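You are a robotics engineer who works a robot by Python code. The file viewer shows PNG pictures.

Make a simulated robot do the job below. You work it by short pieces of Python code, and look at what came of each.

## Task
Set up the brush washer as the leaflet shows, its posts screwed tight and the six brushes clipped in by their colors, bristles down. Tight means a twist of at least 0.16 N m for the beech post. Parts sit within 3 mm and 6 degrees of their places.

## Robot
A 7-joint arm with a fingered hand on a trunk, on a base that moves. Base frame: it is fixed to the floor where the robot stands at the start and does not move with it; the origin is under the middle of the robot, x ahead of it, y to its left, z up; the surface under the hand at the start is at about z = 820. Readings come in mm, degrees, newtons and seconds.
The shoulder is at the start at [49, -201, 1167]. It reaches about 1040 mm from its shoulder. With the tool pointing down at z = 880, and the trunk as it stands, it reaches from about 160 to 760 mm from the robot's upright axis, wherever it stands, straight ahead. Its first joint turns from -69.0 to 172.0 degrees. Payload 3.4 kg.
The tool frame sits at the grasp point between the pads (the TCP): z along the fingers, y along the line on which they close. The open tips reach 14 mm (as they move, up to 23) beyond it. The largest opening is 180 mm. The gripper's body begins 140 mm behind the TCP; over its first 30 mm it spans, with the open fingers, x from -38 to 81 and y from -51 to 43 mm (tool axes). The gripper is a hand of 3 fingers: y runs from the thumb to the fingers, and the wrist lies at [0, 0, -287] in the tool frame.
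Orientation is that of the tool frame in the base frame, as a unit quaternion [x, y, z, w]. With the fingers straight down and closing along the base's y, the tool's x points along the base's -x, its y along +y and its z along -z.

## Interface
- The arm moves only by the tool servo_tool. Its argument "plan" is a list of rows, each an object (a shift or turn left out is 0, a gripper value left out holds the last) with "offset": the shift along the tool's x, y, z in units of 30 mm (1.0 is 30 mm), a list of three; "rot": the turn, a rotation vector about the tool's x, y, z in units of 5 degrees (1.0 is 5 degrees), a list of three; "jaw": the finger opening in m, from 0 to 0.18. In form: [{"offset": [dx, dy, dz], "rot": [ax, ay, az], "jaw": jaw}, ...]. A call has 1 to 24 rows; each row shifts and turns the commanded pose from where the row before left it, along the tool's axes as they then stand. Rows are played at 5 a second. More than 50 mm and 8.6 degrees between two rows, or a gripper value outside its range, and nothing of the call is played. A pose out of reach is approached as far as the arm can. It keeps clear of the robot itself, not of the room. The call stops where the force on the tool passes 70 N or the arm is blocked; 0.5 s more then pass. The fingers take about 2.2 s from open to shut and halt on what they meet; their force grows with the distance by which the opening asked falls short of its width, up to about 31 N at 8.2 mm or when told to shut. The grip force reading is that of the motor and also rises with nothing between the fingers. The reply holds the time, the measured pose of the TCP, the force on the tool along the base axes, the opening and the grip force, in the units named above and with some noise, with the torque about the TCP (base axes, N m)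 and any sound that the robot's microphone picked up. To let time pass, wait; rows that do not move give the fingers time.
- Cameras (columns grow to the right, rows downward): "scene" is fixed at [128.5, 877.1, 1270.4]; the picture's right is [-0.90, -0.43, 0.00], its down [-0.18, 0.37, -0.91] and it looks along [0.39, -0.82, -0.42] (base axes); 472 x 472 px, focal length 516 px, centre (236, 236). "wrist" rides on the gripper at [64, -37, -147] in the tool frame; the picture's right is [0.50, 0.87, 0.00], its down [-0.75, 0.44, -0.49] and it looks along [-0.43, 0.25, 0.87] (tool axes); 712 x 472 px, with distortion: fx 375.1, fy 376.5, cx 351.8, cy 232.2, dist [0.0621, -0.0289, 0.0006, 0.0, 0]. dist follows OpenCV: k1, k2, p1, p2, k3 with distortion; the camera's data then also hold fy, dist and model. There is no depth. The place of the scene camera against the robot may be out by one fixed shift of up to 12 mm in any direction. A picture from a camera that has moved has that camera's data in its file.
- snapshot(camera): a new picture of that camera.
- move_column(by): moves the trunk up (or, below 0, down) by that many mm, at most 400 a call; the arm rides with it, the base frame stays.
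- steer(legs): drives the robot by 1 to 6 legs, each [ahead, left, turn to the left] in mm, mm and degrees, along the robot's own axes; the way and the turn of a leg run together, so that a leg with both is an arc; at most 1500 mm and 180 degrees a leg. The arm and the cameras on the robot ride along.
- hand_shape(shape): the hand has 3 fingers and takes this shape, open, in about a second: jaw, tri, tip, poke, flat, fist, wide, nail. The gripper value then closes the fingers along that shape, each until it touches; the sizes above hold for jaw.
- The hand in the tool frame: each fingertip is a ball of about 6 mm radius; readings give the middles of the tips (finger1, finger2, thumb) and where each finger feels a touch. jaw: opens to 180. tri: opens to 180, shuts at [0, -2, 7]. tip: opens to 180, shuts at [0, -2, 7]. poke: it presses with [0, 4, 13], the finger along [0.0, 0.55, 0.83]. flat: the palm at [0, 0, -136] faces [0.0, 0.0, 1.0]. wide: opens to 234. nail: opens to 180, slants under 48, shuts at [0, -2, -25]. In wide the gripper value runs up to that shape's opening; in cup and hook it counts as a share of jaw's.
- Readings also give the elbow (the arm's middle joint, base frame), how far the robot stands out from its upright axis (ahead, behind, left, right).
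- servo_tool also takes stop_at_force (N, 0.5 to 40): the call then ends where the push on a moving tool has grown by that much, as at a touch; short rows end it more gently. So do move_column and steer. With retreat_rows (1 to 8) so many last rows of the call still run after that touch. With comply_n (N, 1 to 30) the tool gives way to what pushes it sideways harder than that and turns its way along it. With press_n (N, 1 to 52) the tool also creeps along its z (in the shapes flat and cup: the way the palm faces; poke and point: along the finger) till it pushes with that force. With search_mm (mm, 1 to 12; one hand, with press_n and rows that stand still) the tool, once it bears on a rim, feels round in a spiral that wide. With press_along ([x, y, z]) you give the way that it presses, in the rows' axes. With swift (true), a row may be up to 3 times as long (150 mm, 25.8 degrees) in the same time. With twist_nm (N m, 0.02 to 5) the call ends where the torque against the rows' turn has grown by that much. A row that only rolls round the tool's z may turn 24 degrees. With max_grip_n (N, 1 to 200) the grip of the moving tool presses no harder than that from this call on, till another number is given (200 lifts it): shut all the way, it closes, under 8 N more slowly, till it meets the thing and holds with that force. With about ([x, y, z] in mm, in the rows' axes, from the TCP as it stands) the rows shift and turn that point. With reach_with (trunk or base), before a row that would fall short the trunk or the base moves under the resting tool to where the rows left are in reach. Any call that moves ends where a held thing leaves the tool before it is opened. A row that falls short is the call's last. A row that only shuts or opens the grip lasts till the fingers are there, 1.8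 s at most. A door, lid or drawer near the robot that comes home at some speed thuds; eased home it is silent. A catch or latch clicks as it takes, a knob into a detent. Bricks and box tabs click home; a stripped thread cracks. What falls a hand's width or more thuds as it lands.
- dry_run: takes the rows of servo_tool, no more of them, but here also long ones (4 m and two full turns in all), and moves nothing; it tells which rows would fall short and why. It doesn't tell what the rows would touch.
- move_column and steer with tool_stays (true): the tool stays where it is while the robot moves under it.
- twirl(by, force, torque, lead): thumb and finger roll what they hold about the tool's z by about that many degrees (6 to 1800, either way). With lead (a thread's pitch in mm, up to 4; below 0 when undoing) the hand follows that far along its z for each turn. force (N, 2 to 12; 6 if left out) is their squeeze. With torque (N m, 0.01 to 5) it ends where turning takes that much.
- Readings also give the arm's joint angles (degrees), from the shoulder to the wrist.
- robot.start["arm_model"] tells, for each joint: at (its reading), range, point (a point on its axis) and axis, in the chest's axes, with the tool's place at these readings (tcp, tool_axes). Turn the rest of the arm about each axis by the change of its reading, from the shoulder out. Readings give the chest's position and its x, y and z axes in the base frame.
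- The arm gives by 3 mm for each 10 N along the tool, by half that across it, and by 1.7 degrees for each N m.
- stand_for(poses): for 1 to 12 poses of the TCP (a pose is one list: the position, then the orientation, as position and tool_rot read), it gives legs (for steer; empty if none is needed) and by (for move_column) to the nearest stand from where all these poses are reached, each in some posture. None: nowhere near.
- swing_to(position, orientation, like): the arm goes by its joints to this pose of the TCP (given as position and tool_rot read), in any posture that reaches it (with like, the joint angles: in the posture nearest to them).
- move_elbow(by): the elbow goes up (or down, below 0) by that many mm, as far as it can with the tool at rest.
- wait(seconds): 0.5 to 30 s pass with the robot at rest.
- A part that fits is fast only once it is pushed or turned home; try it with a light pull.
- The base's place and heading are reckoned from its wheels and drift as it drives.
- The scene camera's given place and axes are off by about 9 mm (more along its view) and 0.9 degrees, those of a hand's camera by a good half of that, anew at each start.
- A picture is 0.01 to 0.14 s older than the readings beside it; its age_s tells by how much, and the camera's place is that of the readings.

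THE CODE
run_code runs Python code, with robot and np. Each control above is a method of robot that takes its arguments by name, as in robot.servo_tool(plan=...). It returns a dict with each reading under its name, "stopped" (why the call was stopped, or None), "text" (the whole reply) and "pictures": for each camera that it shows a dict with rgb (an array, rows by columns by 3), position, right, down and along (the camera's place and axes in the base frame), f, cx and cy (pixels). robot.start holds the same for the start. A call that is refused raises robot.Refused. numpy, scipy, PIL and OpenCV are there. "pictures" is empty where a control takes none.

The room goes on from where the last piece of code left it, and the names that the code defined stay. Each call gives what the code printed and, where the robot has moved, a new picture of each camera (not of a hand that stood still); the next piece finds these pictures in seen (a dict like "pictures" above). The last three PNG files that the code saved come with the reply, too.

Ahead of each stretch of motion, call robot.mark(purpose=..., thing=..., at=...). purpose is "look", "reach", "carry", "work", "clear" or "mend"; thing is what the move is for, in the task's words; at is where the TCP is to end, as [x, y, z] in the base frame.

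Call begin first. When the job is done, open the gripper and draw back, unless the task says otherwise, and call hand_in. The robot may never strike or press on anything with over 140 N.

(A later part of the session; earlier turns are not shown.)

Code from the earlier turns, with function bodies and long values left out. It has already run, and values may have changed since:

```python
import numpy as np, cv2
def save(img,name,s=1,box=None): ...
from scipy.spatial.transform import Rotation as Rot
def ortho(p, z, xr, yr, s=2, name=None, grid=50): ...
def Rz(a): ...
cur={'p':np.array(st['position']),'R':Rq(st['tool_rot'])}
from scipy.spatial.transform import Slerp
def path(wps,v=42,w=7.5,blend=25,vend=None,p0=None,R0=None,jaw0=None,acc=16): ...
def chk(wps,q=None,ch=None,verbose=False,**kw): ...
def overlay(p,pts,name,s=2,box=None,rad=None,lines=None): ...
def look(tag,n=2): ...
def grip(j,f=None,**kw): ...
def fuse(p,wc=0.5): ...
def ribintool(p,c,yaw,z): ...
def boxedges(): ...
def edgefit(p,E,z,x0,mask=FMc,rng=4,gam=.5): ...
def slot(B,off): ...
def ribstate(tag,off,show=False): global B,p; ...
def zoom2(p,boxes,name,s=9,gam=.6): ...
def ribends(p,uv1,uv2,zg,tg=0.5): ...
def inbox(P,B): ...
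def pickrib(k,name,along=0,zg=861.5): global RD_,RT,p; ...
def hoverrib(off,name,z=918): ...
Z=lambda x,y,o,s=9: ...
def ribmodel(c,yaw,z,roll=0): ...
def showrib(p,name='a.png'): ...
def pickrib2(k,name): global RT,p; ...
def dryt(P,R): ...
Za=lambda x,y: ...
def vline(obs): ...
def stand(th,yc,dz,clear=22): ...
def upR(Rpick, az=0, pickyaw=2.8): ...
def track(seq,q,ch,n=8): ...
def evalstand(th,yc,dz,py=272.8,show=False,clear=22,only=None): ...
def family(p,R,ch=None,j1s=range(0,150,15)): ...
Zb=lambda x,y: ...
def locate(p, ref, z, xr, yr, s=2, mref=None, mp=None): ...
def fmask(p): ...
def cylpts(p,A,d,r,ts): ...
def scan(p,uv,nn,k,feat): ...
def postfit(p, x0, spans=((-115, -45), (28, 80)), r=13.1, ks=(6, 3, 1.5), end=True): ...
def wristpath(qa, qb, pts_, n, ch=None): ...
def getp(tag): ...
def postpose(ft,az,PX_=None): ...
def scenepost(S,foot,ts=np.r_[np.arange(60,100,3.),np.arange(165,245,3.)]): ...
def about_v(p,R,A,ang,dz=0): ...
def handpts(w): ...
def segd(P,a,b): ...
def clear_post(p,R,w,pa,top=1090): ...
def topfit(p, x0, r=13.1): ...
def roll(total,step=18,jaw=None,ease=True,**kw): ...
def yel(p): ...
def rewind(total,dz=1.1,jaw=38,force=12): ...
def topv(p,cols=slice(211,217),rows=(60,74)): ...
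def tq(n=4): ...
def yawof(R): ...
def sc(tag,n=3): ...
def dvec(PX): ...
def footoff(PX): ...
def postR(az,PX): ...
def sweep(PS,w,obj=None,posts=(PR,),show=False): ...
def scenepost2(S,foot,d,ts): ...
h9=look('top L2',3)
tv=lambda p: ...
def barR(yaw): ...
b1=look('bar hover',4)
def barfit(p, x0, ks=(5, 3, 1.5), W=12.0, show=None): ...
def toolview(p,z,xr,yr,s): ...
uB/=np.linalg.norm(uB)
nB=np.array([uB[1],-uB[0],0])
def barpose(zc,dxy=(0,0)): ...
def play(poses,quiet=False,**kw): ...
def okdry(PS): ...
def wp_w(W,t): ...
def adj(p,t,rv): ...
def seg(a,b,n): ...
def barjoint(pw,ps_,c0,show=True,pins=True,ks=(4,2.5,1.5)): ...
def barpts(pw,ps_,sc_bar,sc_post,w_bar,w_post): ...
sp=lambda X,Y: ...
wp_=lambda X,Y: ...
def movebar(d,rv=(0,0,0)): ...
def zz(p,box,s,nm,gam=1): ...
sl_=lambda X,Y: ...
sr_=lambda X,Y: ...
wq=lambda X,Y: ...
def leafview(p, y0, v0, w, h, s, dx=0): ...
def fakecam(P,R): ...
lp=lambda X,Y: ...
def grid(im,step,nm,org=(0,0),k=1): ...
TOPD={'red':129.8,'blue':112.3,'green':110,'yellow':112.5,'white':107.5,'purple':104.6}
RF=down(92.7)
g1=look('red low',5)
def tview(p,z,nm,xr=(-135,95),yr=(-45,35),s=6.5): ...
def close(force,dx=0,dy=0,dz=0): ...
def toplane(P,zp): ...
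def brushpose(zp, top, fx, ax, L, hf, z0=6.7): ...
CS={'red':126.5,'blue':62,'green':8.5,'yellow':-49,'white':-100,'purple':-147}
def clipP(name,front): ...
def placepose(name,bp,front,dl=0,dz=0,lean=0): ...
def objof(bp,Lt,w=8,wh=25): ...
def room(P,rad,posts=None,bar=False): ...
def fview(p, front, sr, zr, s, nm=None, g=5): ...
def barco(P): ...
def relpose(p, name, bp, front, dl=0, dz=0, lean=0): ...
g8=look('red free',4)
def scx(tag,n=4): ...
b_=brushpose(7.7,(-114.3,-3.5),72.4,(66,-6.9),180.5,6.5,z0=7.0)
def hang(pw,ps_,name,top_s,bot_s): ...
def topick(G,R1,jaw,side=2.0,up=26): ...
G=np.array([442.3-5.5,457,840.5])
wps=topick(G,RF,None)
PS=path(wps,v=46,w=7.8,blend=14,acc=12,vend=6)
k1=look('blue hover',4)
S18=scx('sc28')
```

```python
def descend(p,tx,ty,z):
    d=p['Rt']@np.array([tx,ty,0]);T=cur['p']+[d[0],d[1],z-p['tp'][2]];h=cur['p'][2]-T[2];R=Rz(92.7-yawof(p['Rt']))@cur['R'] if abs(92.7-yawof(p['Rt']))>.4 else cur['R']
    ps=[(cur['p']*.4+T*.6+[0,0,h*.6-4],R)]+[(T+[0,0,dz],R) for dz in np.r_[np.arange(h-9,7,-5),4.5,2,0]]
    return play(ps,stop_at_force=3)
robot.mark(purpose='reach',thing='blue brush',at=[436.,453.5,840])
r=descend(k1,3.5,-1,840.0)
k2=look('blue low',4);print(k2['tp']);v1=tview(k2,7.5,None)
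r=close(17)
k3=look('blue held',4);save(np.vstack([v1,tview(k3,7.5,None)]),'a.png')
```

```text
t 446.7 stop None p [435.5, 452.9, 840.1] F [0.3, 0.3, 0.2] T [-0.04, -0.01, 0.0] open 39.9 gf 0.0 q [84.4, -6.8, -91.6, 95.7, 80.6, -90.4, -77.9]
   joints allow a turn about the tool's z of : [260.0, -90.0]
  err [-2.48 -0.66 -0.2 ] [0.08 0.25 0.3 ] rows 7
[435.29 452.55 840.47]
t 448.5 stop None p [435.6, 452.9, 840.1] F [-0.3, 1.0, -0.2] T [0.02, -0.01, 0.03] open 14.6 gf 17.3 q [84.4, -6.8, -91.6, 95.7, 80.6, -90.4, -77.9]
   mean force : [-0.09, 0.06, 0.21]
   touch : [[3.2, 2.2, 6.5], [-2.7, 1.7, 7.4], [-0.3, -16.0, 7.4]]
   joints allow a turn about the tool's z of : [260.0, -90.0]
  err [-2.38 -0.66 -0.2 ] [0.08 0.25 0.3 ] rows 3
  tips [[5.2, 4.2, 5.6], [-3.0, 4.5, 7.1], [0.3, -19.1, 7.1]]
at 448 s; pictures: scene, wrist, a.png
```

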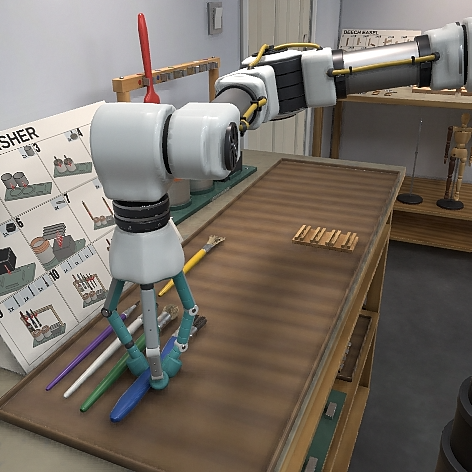

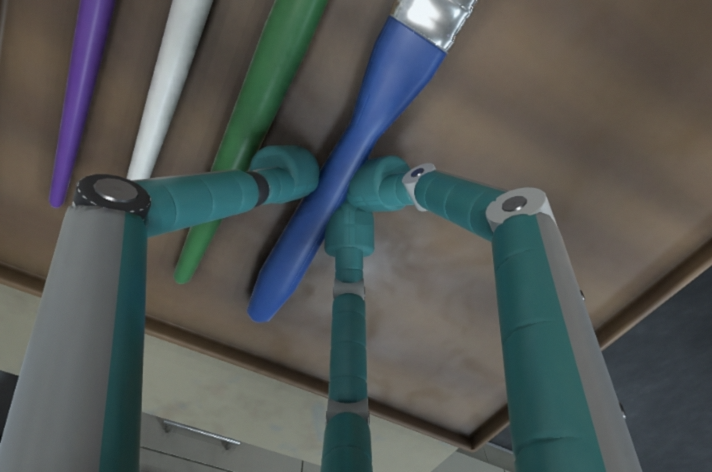

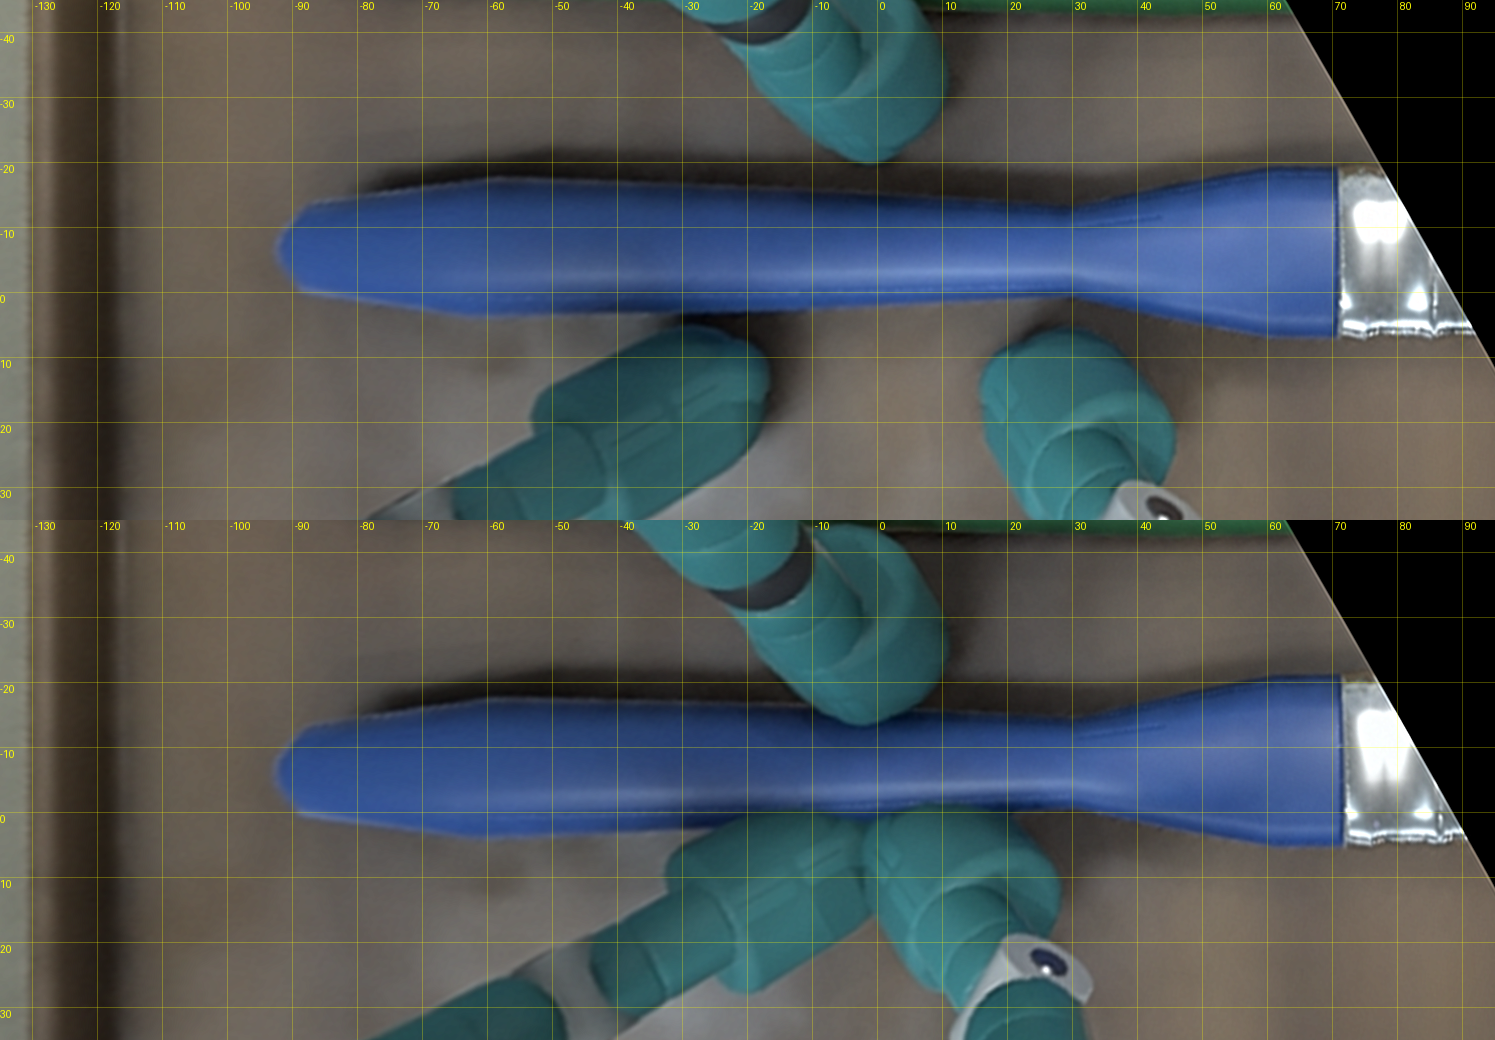

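```python
TOPD['blue']=113.6;LEN={'red':260,'blue':227,'green':221,'yellow':225,'white':215,'purple':209}
bp=brushpose(7.5,(-92.7,-5.8),71.4,(64,-8),163,6,z0=7.0);print(bp['top']+bp['d']*TOPD['blue'])
def tohover(name,bp,front=36,lean=-2,wh=14):
    Ph,Rh=placepose(name,bp,front,lean=lean);R0=cur['R'].copy();sl=Slerp([0,1],Rot.from_matrix([R0,Rh]));W0=cur['p']-287*R0[:,2];W1=Ph-287*Rh[:,2]
    def w(W,t): R=sl(t).as_matrix();return (np.array(W,float)+287*R[:,2],R)
    ym=lambda f:W0[1]+(W1[1]-W0[1])*f
    wps=[(cur['p']+[0,0,30],R0),w([(W0[0]*2+430)/3,ym(.14),1235],.12),w([422,ym(.58),1255],.55),w([W1[0]-22,ym(.95),W1[2]+22],.93),(Ph-nB*14+[0,0,2],Rh),(Ph,Rh)]
    PS=path(wps,v=40,w=6.5,blend=26,acc=9,vend=5);print(len(PS));sweep(PS[2:-1],17,objof(bp,LEN[name],wh=wh));chk(wps);return PS
PS=tohover('blue',bp);assert okdry(PS)
robot.mark(purpose='carry',thing='blue brush',at=list(map(float,PS[-1][0])))
r=play(PS);print(r['fingertips'])
def both(p,name,nm='a.png'): save(np.vstack([tview(p,7.5,None),fview(p,0,(CS[name]-135,CS[name]+95),(-30,25),6.5)]),nm)
k4=look('blue hover2',5);both(k4,'blue');print(barco(k4['position']))
```

```text
pinch y -7.2, 91.9 below the end; yaw -0.8 pitch 0.2
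[21.68 -7.47  7.08]
25
{'leaf': 67, 'wall': 133, 'jars': 54, 'post': 68, 'z': 868, 'bar': 8, 'hung': 16}
chk worst 0.0 margin 5.8 end q [ 58.2   73.2  -74.07 121.88 -28.41 -53.63  15.21]
t 455.1 stop None p [724.0, -97.7, 1119.1] F [0.2, -0.4, -0.2] T [0.01, -0.02, 0.02] open 16.2 gf 16.7 q [49.4, 70.7, -63.6, 122.8, -26.9, -53.8, 9.3]
   touch : [[3.3, 1.0, 5.8], [-2.4, 0.2, 5.7], [0.3, -17.3, 6.0]]
   joints allow a turn about the tool's z of : [290.0, -200.0]
  err [ 0.78 -0.76 -1.85] [-0.1   0.35  0.19] rows 25
[[5.1, 2.9, 6.3], [-2.7, 3.0, 5.6], [0.7, -20.0, 6.1]]
[ 31.39 196.12 -47.9 ]
at 455 s; pictures: scene, wrist, a.png
```

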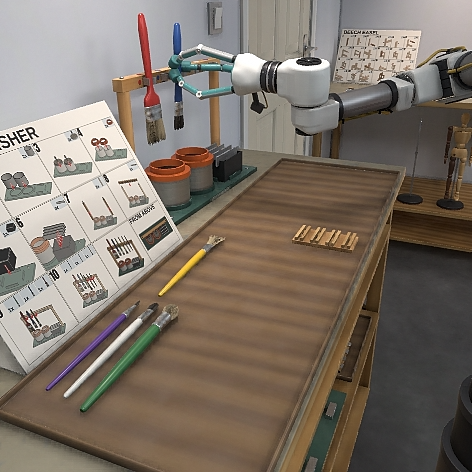

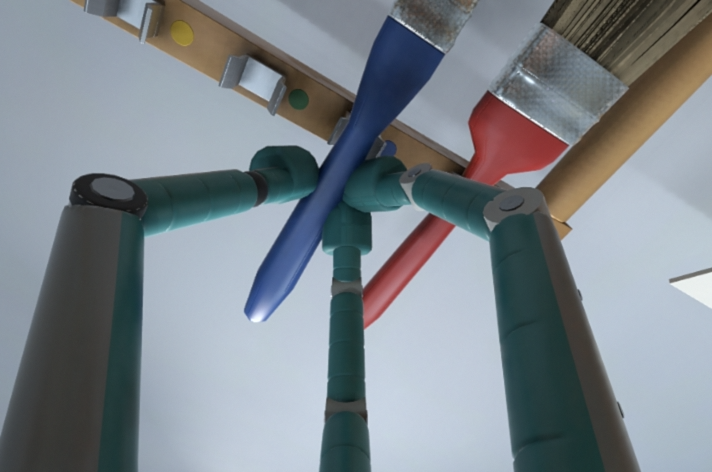

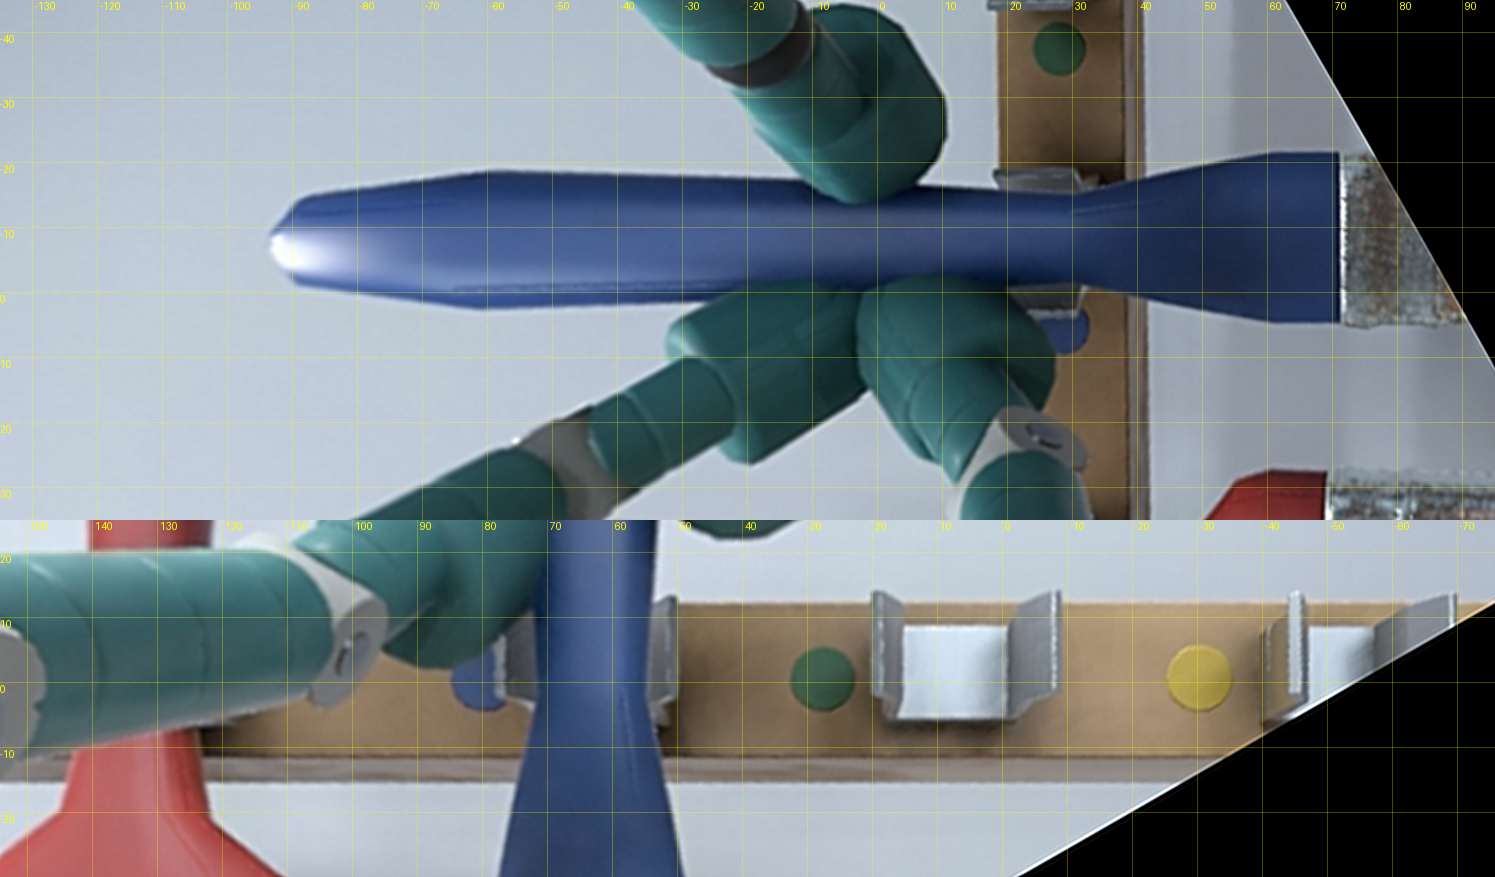

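```python
bp=brushpose(7.5,(-93.5,-7),71.2,(64,-8.4),163,6,z0=6.5)
def where(p,name,bp): 
    d=p['Rt']@bp['d'];c=barco(p['tp']+p['Rt']@(bp['top']+bp['d']*TOPD[name]));print('clip point',c,'lean fwd %.1f side %.1f'%(np.degrees(d@nB),np.degrees(d@uB)));return c
where(k4,'blue',bp)
def pushin(p,name,bp,s,z,lean=-2.2,end=8.0,force=5):
    P_,R_=relpose(p,name,bp,26,dl=s-CS[name],dz=z,lean=lean)
    fr=np.r_[23,20.5,18,16,14,12.3,10.8,9.4,8.2,7,6];fr=fr[fr>=end-.1]
    ps=[(cur['p']*.5+P_*.5,R_),(P_,R_)]+[(P_+nB*(26-f),R_) for f in fr]
    robot.mark(purpose='work',thing=name+' brush',at=list(map(float,ps[-1][0])))
    r=play(ps,stop_at_force=force);print(r['fingertips']);return r
r=pushin(k4,'blue',bp,60.7,.2,end=8.2)
k5=look('blue in',4);both(k5,'blue');where(k5,'blue',bp)
def sview(tag,names,nm='b.png'):
    S=scx(tag);overlay(S,[],nm,s=8,box=(110,5,240,160),lines=[[clipP(n,8)+[0,0,TOPD[n]],clipP(n,8)-[0,0,TOPD[n]]] for n in names]);return S
sview('sc29',['red','blue']);
```

```text
pinch y -8.0, 92.1 below the end; yaw -0.5 pitch 0.3
clip point [57.53 36.3  -1.3 ] lean fwd 1.7 side 0.2
t 457.9 stop None p [751.5, -93.0, 1120.9] F [-2.1, -2.4, -0.8] T [0.01, 0.02, -0.05] open 17.0 gf 17.2 q [52.0, 66.9, -64.6, 117.8, -26.7, -52.1, 8.3]
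   touch : [None, [-1.8, 1.3, 6.5], [0.3, -16.8, 6.0]]
   joints allow a turn about the tool's z of : [290.0, -200.0]
   heard : snap
  err [ 0.26  1.23 -1.46] [0.06 0.24 0.3 ] rows 11
[[3.7, 3.1, 4.4], [-4.1, 2.9, 6.1], [0.7, -20.0, 6.1]]
clip point [62.19  8.41 -0.5 ] lean fwd 2.3 side 0.1
at 458 s; pictures: scene, wrist, a.png, b.png
```

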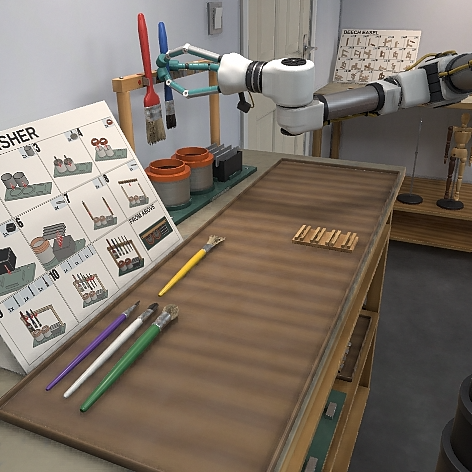

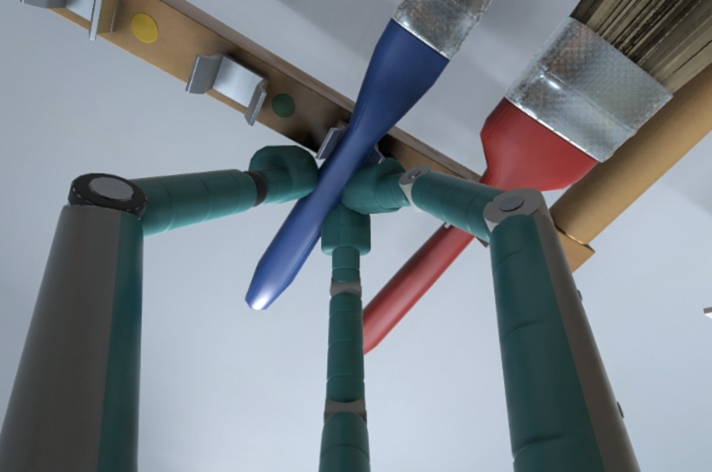

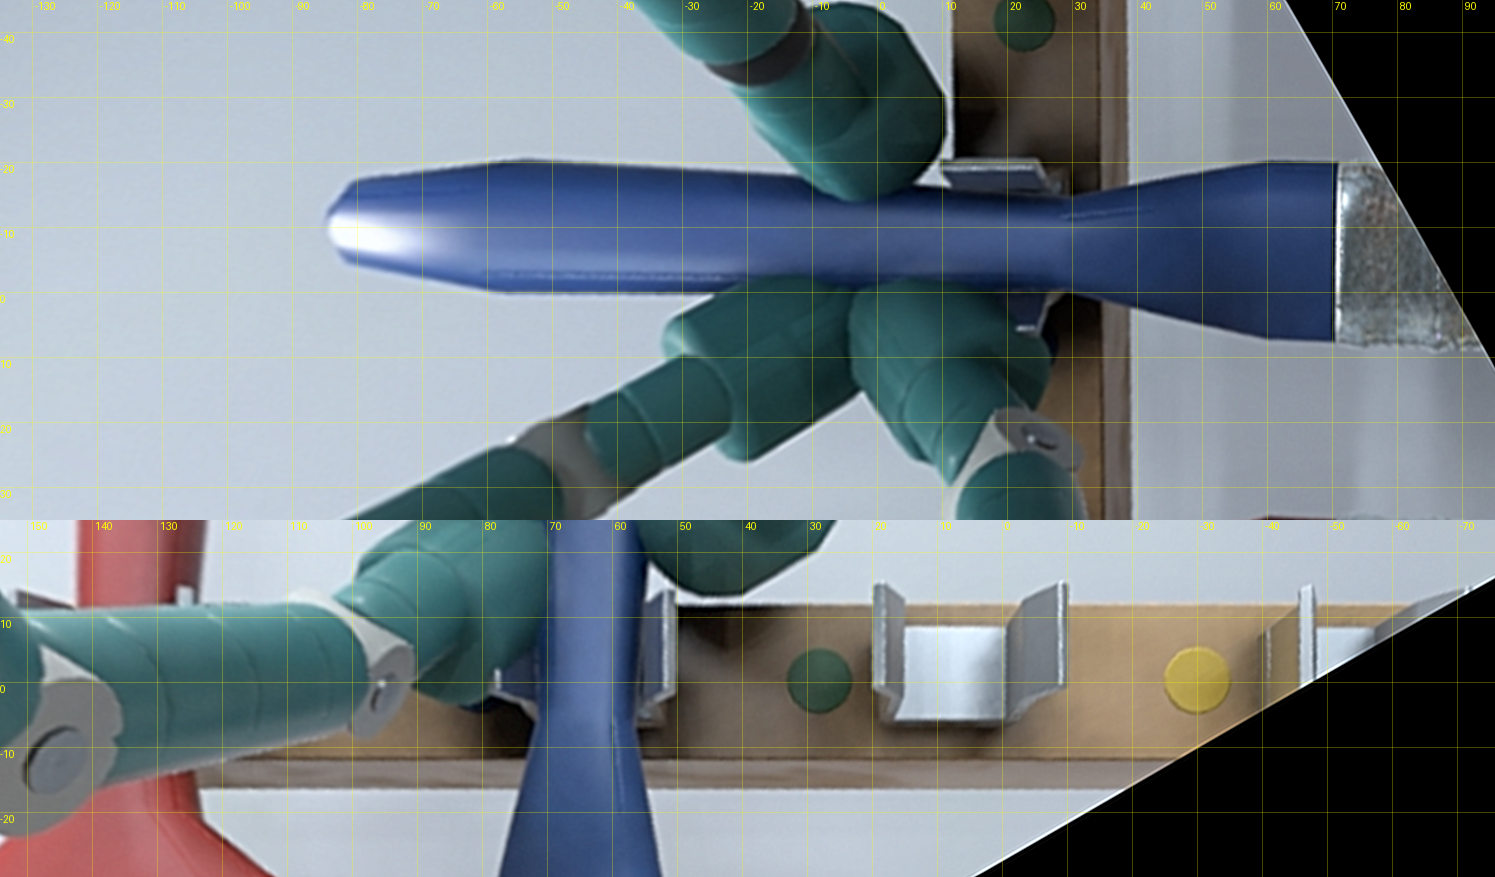

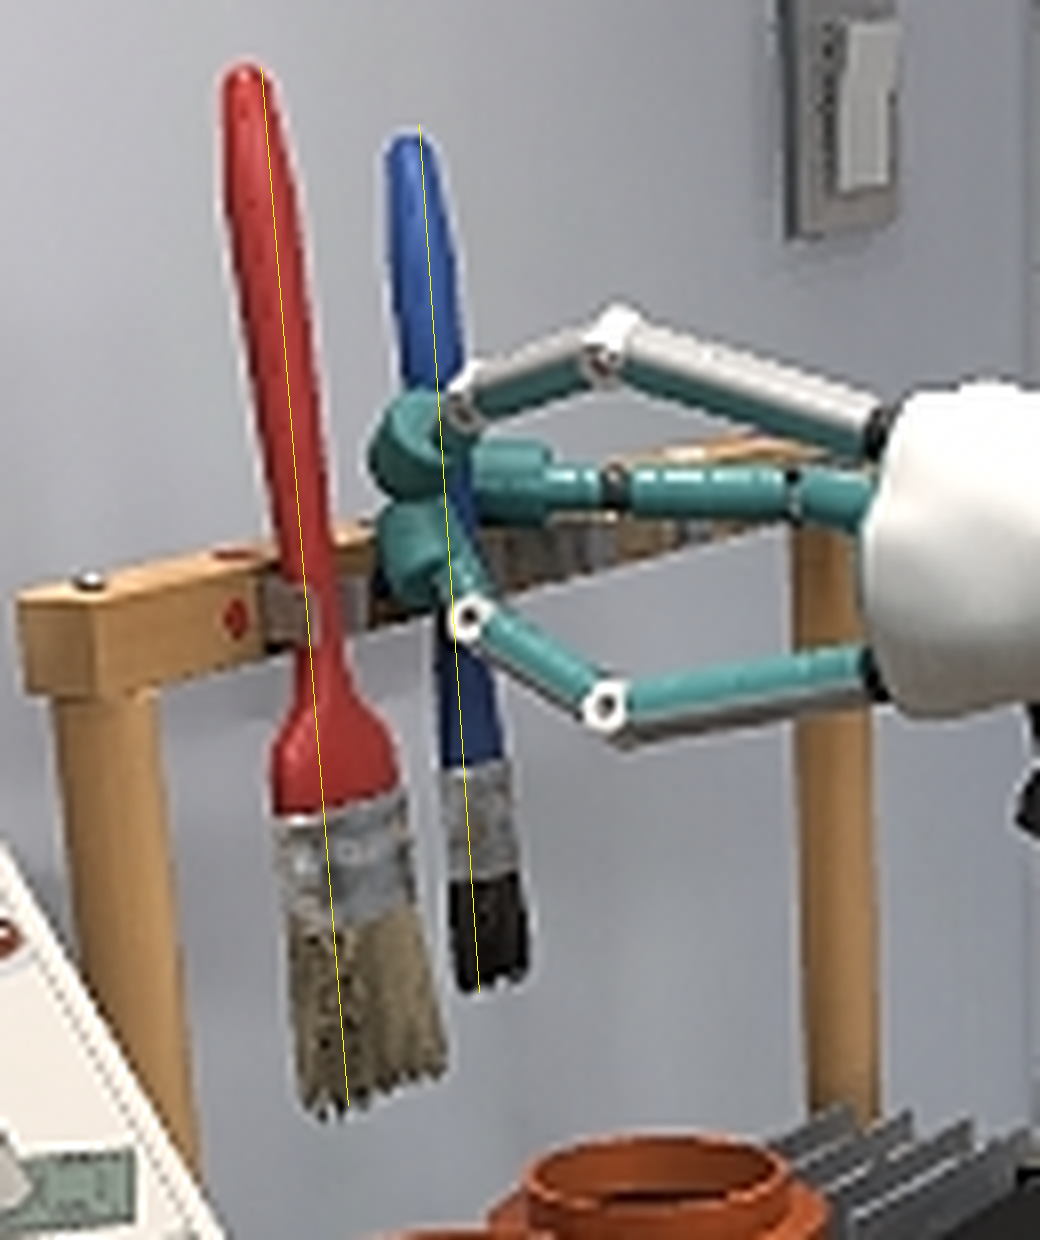

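```python
robot.mark(purpose='clear',thing='blue brush',at=list(map(float,cur['p']-nB*42)))
r=grip(40)
k6=look('blue free',4);both(k6,'blue');sview('sc30',['red','blue']);print(barco(k6['position']))
```

```text
t 459.5 stop None p [751.9, -94.5, 1120.1] F [-0.4, -0.1, 0.4] T [-0.03, 0.0, 0.02] open 41.3 gf 0.0 q [52.1, 66.8, -64.6, 117.7, -26.8, -52.0, 8.3]
   mean force : [-0.99, -0.44, 0.07]
   joints allow a turn about the tool's z of : [290.0, -200.0]
  err [ 0.66 -0.27 -2.26] [0.06 0.16 0.3 ] rows 1
  tips [[23.5, 12.5, 6.6], [-22.0, 12.9, 7.5], [0.7, -26.8, 7.1]]
[ 36.06 167.09 -48.68]
at 459 s; pictures: scene, wrist, a.png, b.png
```

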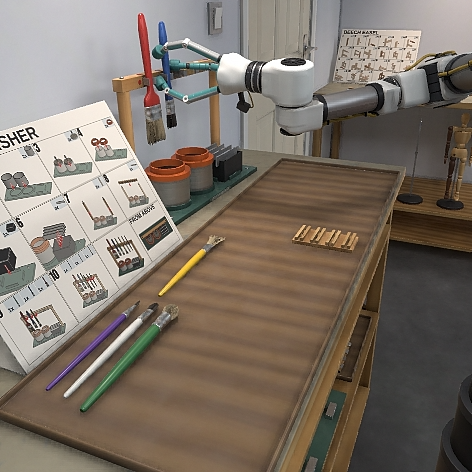

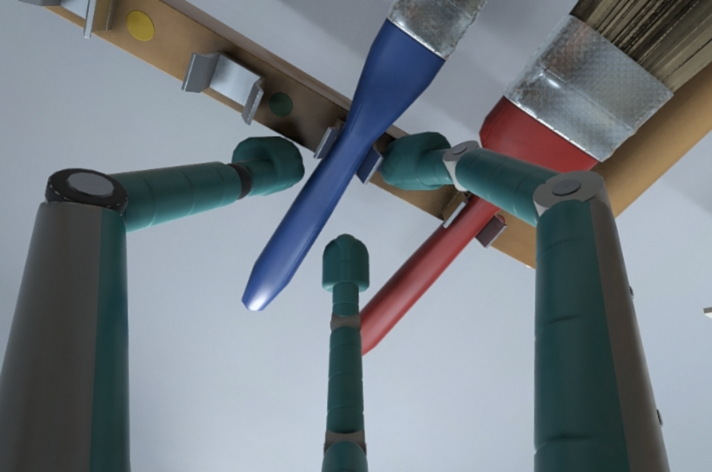

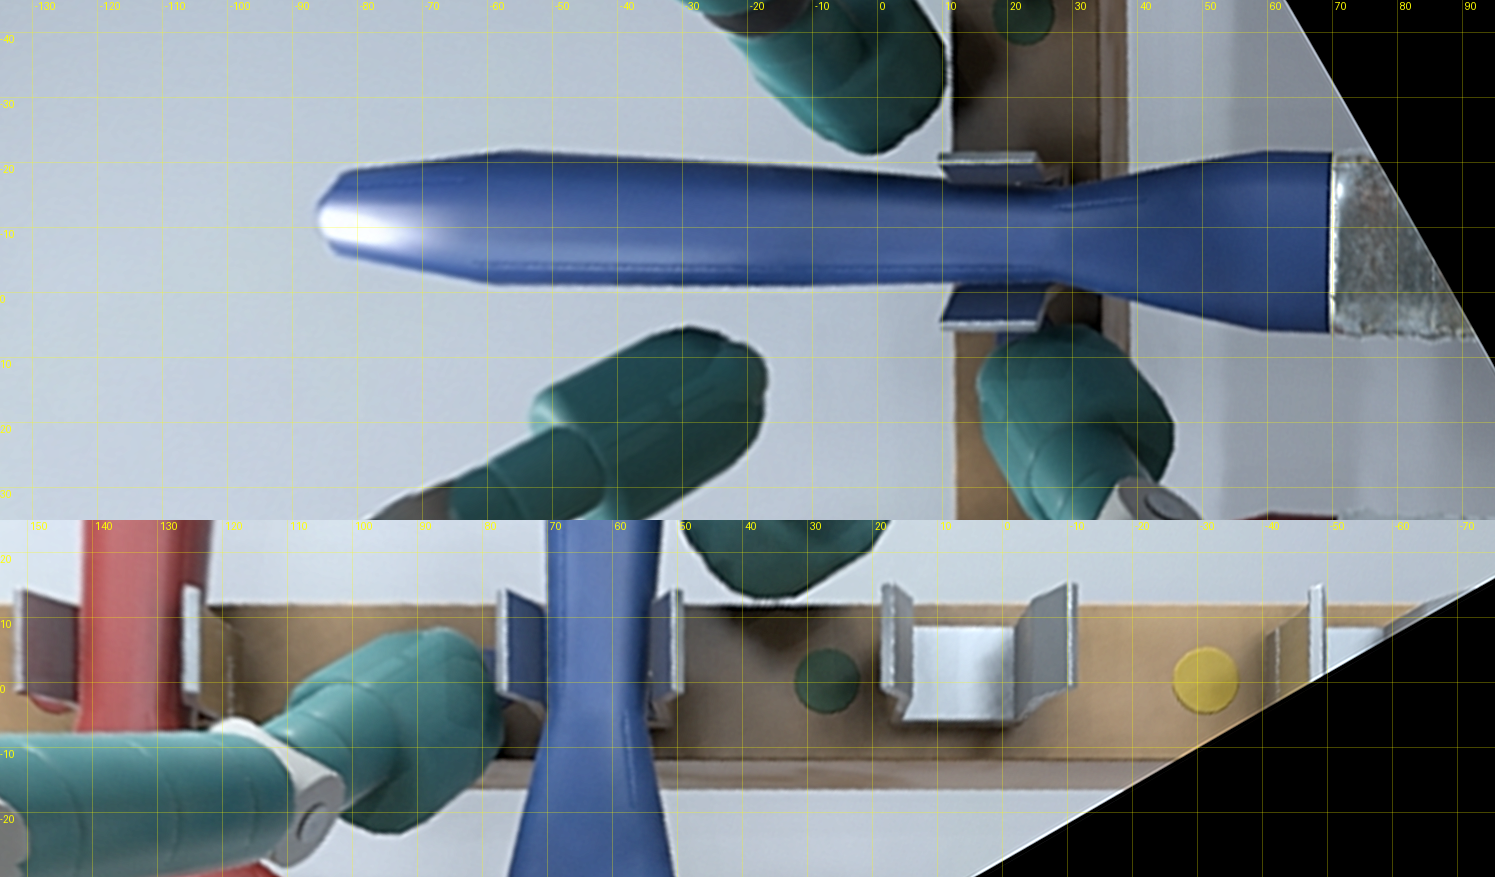

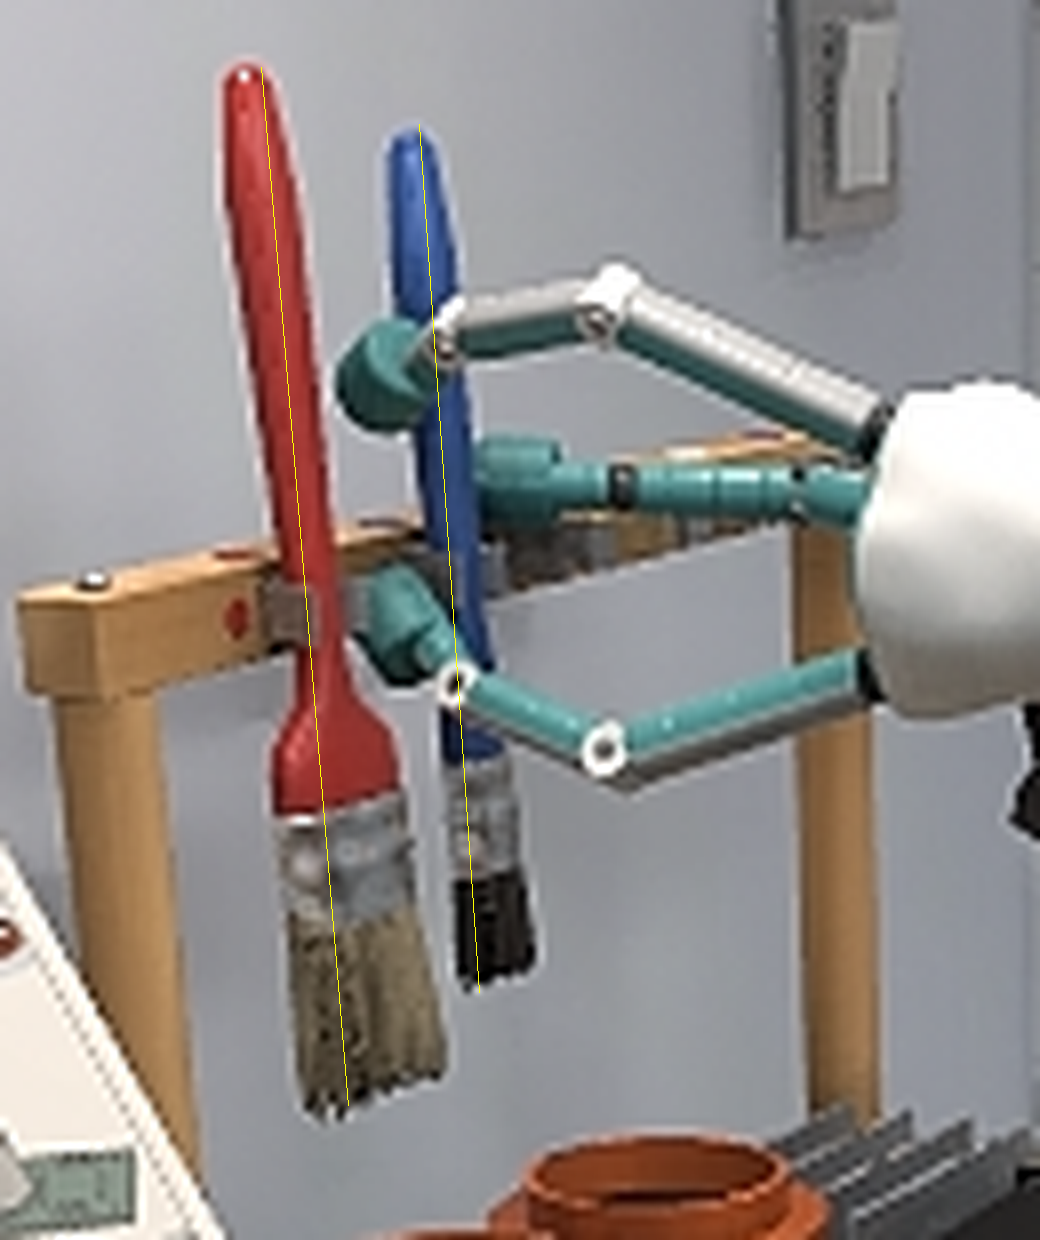

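```python
HUNG=['red','blue'];CS.update(blue=60.4,green=7.9,yellow=-49.5)
def reach(name,G,jaw):
    wps=topick(G,RF,jaw);wps[0]=wps[0][:2]+(cur['jaw'],);wps[1]=wps[1][:2]+(cur['jaw'],)
    PS=path(wps,v=46,w=7.8,blend=14,acc=12,vend=6);k=[i for i,x in enumerate(PS) if abs(x[2]-cur['jaw'])>1e-3]
    PS=[(P,R,(jaw if k and i==k[0]+1 else None)) for i,(P,R,j) in enumerate(PS)]
    print(len(PS),[barco(x[0]).round().tolist() for x in PS[:4]]);sweep(PS[2:],40);assert okdry(PS)
    robot.mark(purpose='reach',thing=name+' brush',at=list(map(float,G)));return play(PS)
r=reach('green',np.array([485.7-5.5+2,455,840.5]),34)
n1=look('green hover',4);print(n1['tp'],yawof(n1['Rt']));tview(n1,n1['tp'][2]-833,'a.png',yr=(-55,25));
```

```text
22 [[71.0, 27.0, 23.0], [73.0, 49.0, 24.0], [97.0, 62.0, 24.0], [140.0, 68.0, 23.0]]
{'leaf': 80, 'wall': 151, 'jars': 137, 'post': 63, 'z': 854, 'bar': 25, 'hung': 18}
t 465.1 stop None p [480.1, 451.5, 865.4] F [-0.5, 0.6, 0.0] T [0.0, -0.01, -0.04] open 34.0 gf 0.1 q [87.4, -7.4, -89.9, 88.8, 83.4, -90.8, -84.3]
   joints allow a turn about the tool's z of : [260.0, -80.0]
  err [-2.1 -3.5 -1.1] [-0.    0.16  0.14] rows 22
[480.29 452.17 865.89] 92.82931612306845
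at 465 s; pictures: scene, wrist, a.png
```

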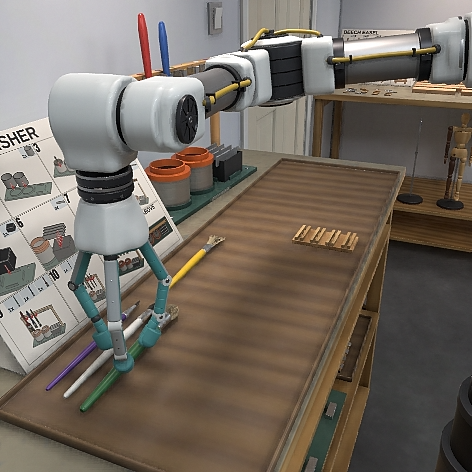

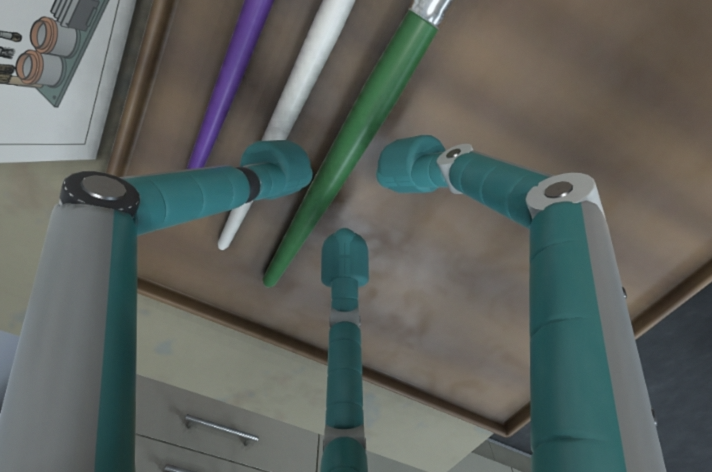

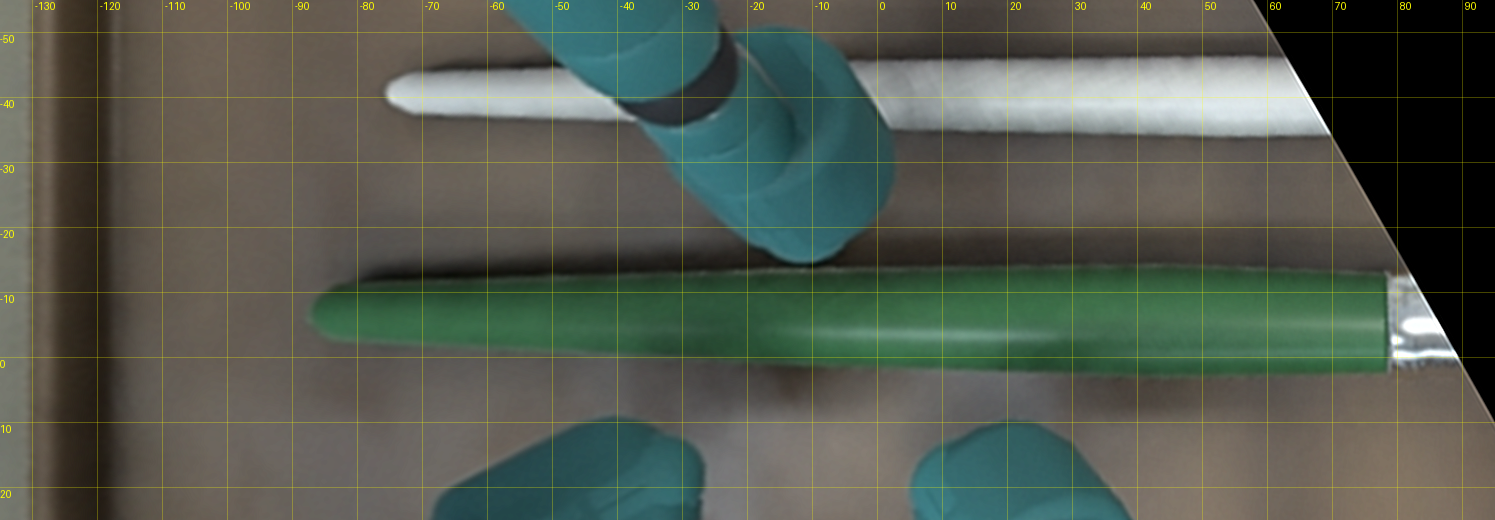

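```python
TOPD['green']=110.7
r=descend(n1,-1.5,-.5,839.8)
n2=look('green low',4);print(n2['tp']);v1=tview(n2,7.5,None,yr=(-55,25))
r=close(17)
n3=look('green held',4);save(np.vstack([v1,tview(n3,7.5,None,yr=(-55,25))]),'a.png')
```

```text
t 466.9 stop None p [479.4, 455.8, 840.8] F [0.8, 0.6, -0.1] T [0.01, 0.0, 0.04] open 34.0 gf 0.0 q [85.4, -7.8, -91.7, 87.8, 81.5, -89.1, -84.6]
   joints allow a turn about the tool's z of : [270.0, -80.0]
  err [-3.23 -0.72  0.39] [-0.    0.16  0.14] rows 7
[479.56 454.93 841.37]
t 468.5 stop None p [479.2, 455.8, 840.9] F [-0.1, -0.5, 0.3] T [-0.02, -0.02, 0.02] open 13.5 gf 8.6 q [85.4, -7.8, -91.7, 87.8, 81.5, -89.1, -84.6]
   mean force : [-0.11, -0.16, 0.28]
   touch : [[6.0, 0.5, 10.5], None, [-0.5, -14.1, 8.1]]
   joints allow a turn about the tool's z of : [270.0, -80.0]
  err [-3.43 -0.72  0.49] [-0.    0.16  0.14] rows 3
t 469.1 stop None p [479.4, 455.8, 840.6] F [-0.4, 1.0, -0.2] T [0.03, 0.02, 0.02] open 14.7 gf 17.1 q [85.4, -7.8, -91.7, 87.8, 81.5, -89.1, -84.7]
   mean force : [0.06, -0.12, 0.34]
   touch : [[-0.2, 2.6, 6.1], [-4.4, 3.1, 5.1], [0.5, -12.0, 6.9]]
  tips [[1.8, 4.9, 5.9], [-5.9, 4.3, 4.7], [0.2, -16.2, 6.2]]
at 469 s; pictures: scene, wrist, a.png
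```

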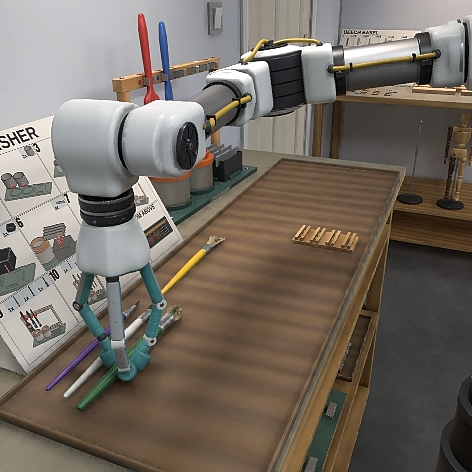

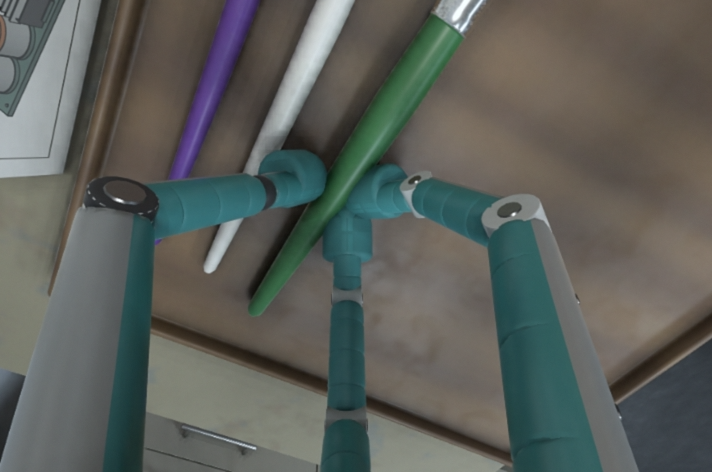

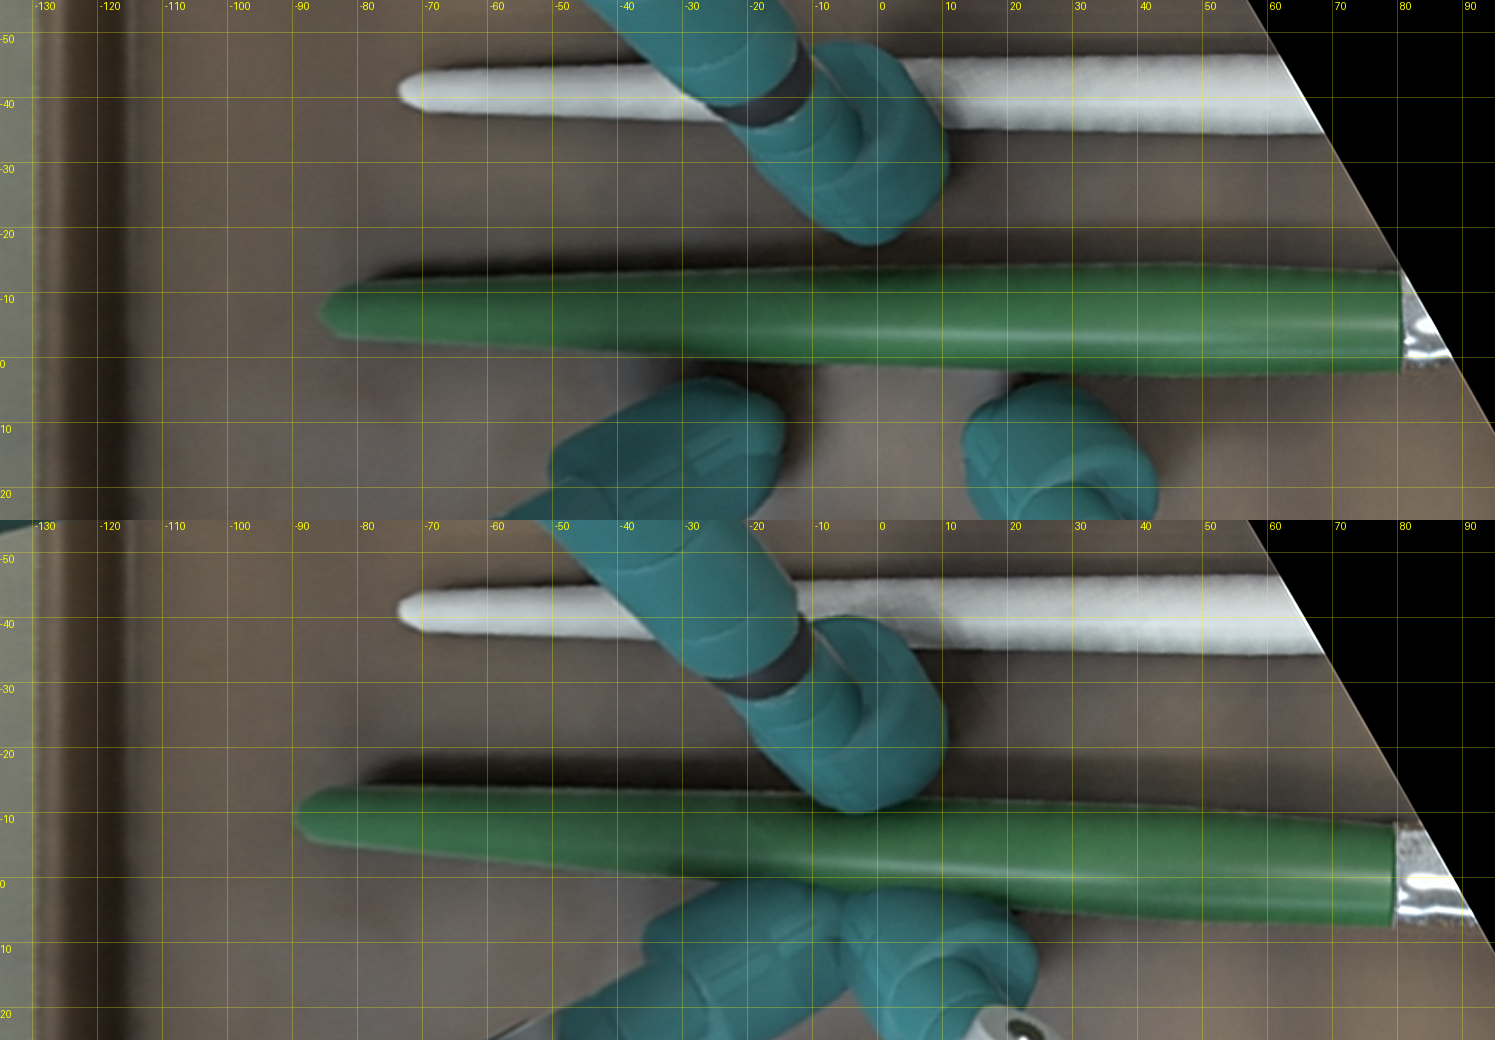

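```python
bp=brushpose(7.5,(-89.7,-9.2),79.7,(75,-.7),167.7,7.5,z0=6.0);print(bp['top']+bp['d']*TOPD['green'])
PS=tohover('green',bp,front=37,lean=-2.5);assert okdry(PS)
robot.mark(purpose='carry',thing='green brush',at=list(map(float,PS[-1][0])))
r=play(PS);print(r['fingertips'])
n4=look('green hover2',5);both(n4,'green');print(barco(n4['position']))
```

```text
pinch y -4.9, 88.8 below the end; yaw 2.9 pitch -0.3
[21.88 -3.77  5.9 ]
25
{'leaf': 80, 'wall': 137, 'jars': 53, 'post': 77, 'z': 871, 'bar': 9, 'hung': 22}
chk worst 0.0 margin 5.0 end q [ 55.33  79.65 -72.27 117.81 -34.72 -45.79  21.1 ]
t 476.2 stop None p [722.9, -152.6, 1118.5] F [0.4, 0.2, 0.2] T [-0.01, 0.02, 0.0] open 14.5 gf 17.3 q [46.8, 77.7, -62.7, 118.8, -33.0, -46.2, 16.2]
   touch : [[0.8, 0.1, 5.5], [-4.5, 0.7, 4.8], [0.1, -13.9, 6.4]]
   joints allow a turn about the tool's z of : [300.0, -200.0]
  err [ 0.96 -1.96 -2.25] [-0.07  0.23  0.02] rows 25
[[1.6, 3.3, 5.7], [-6.0, 3.4, 5.5], [-0.4, -17.1, 7.0]]
[-26.61 194.9  -49.27]
at 476 s; pictures: scene, wrist, a.png
```

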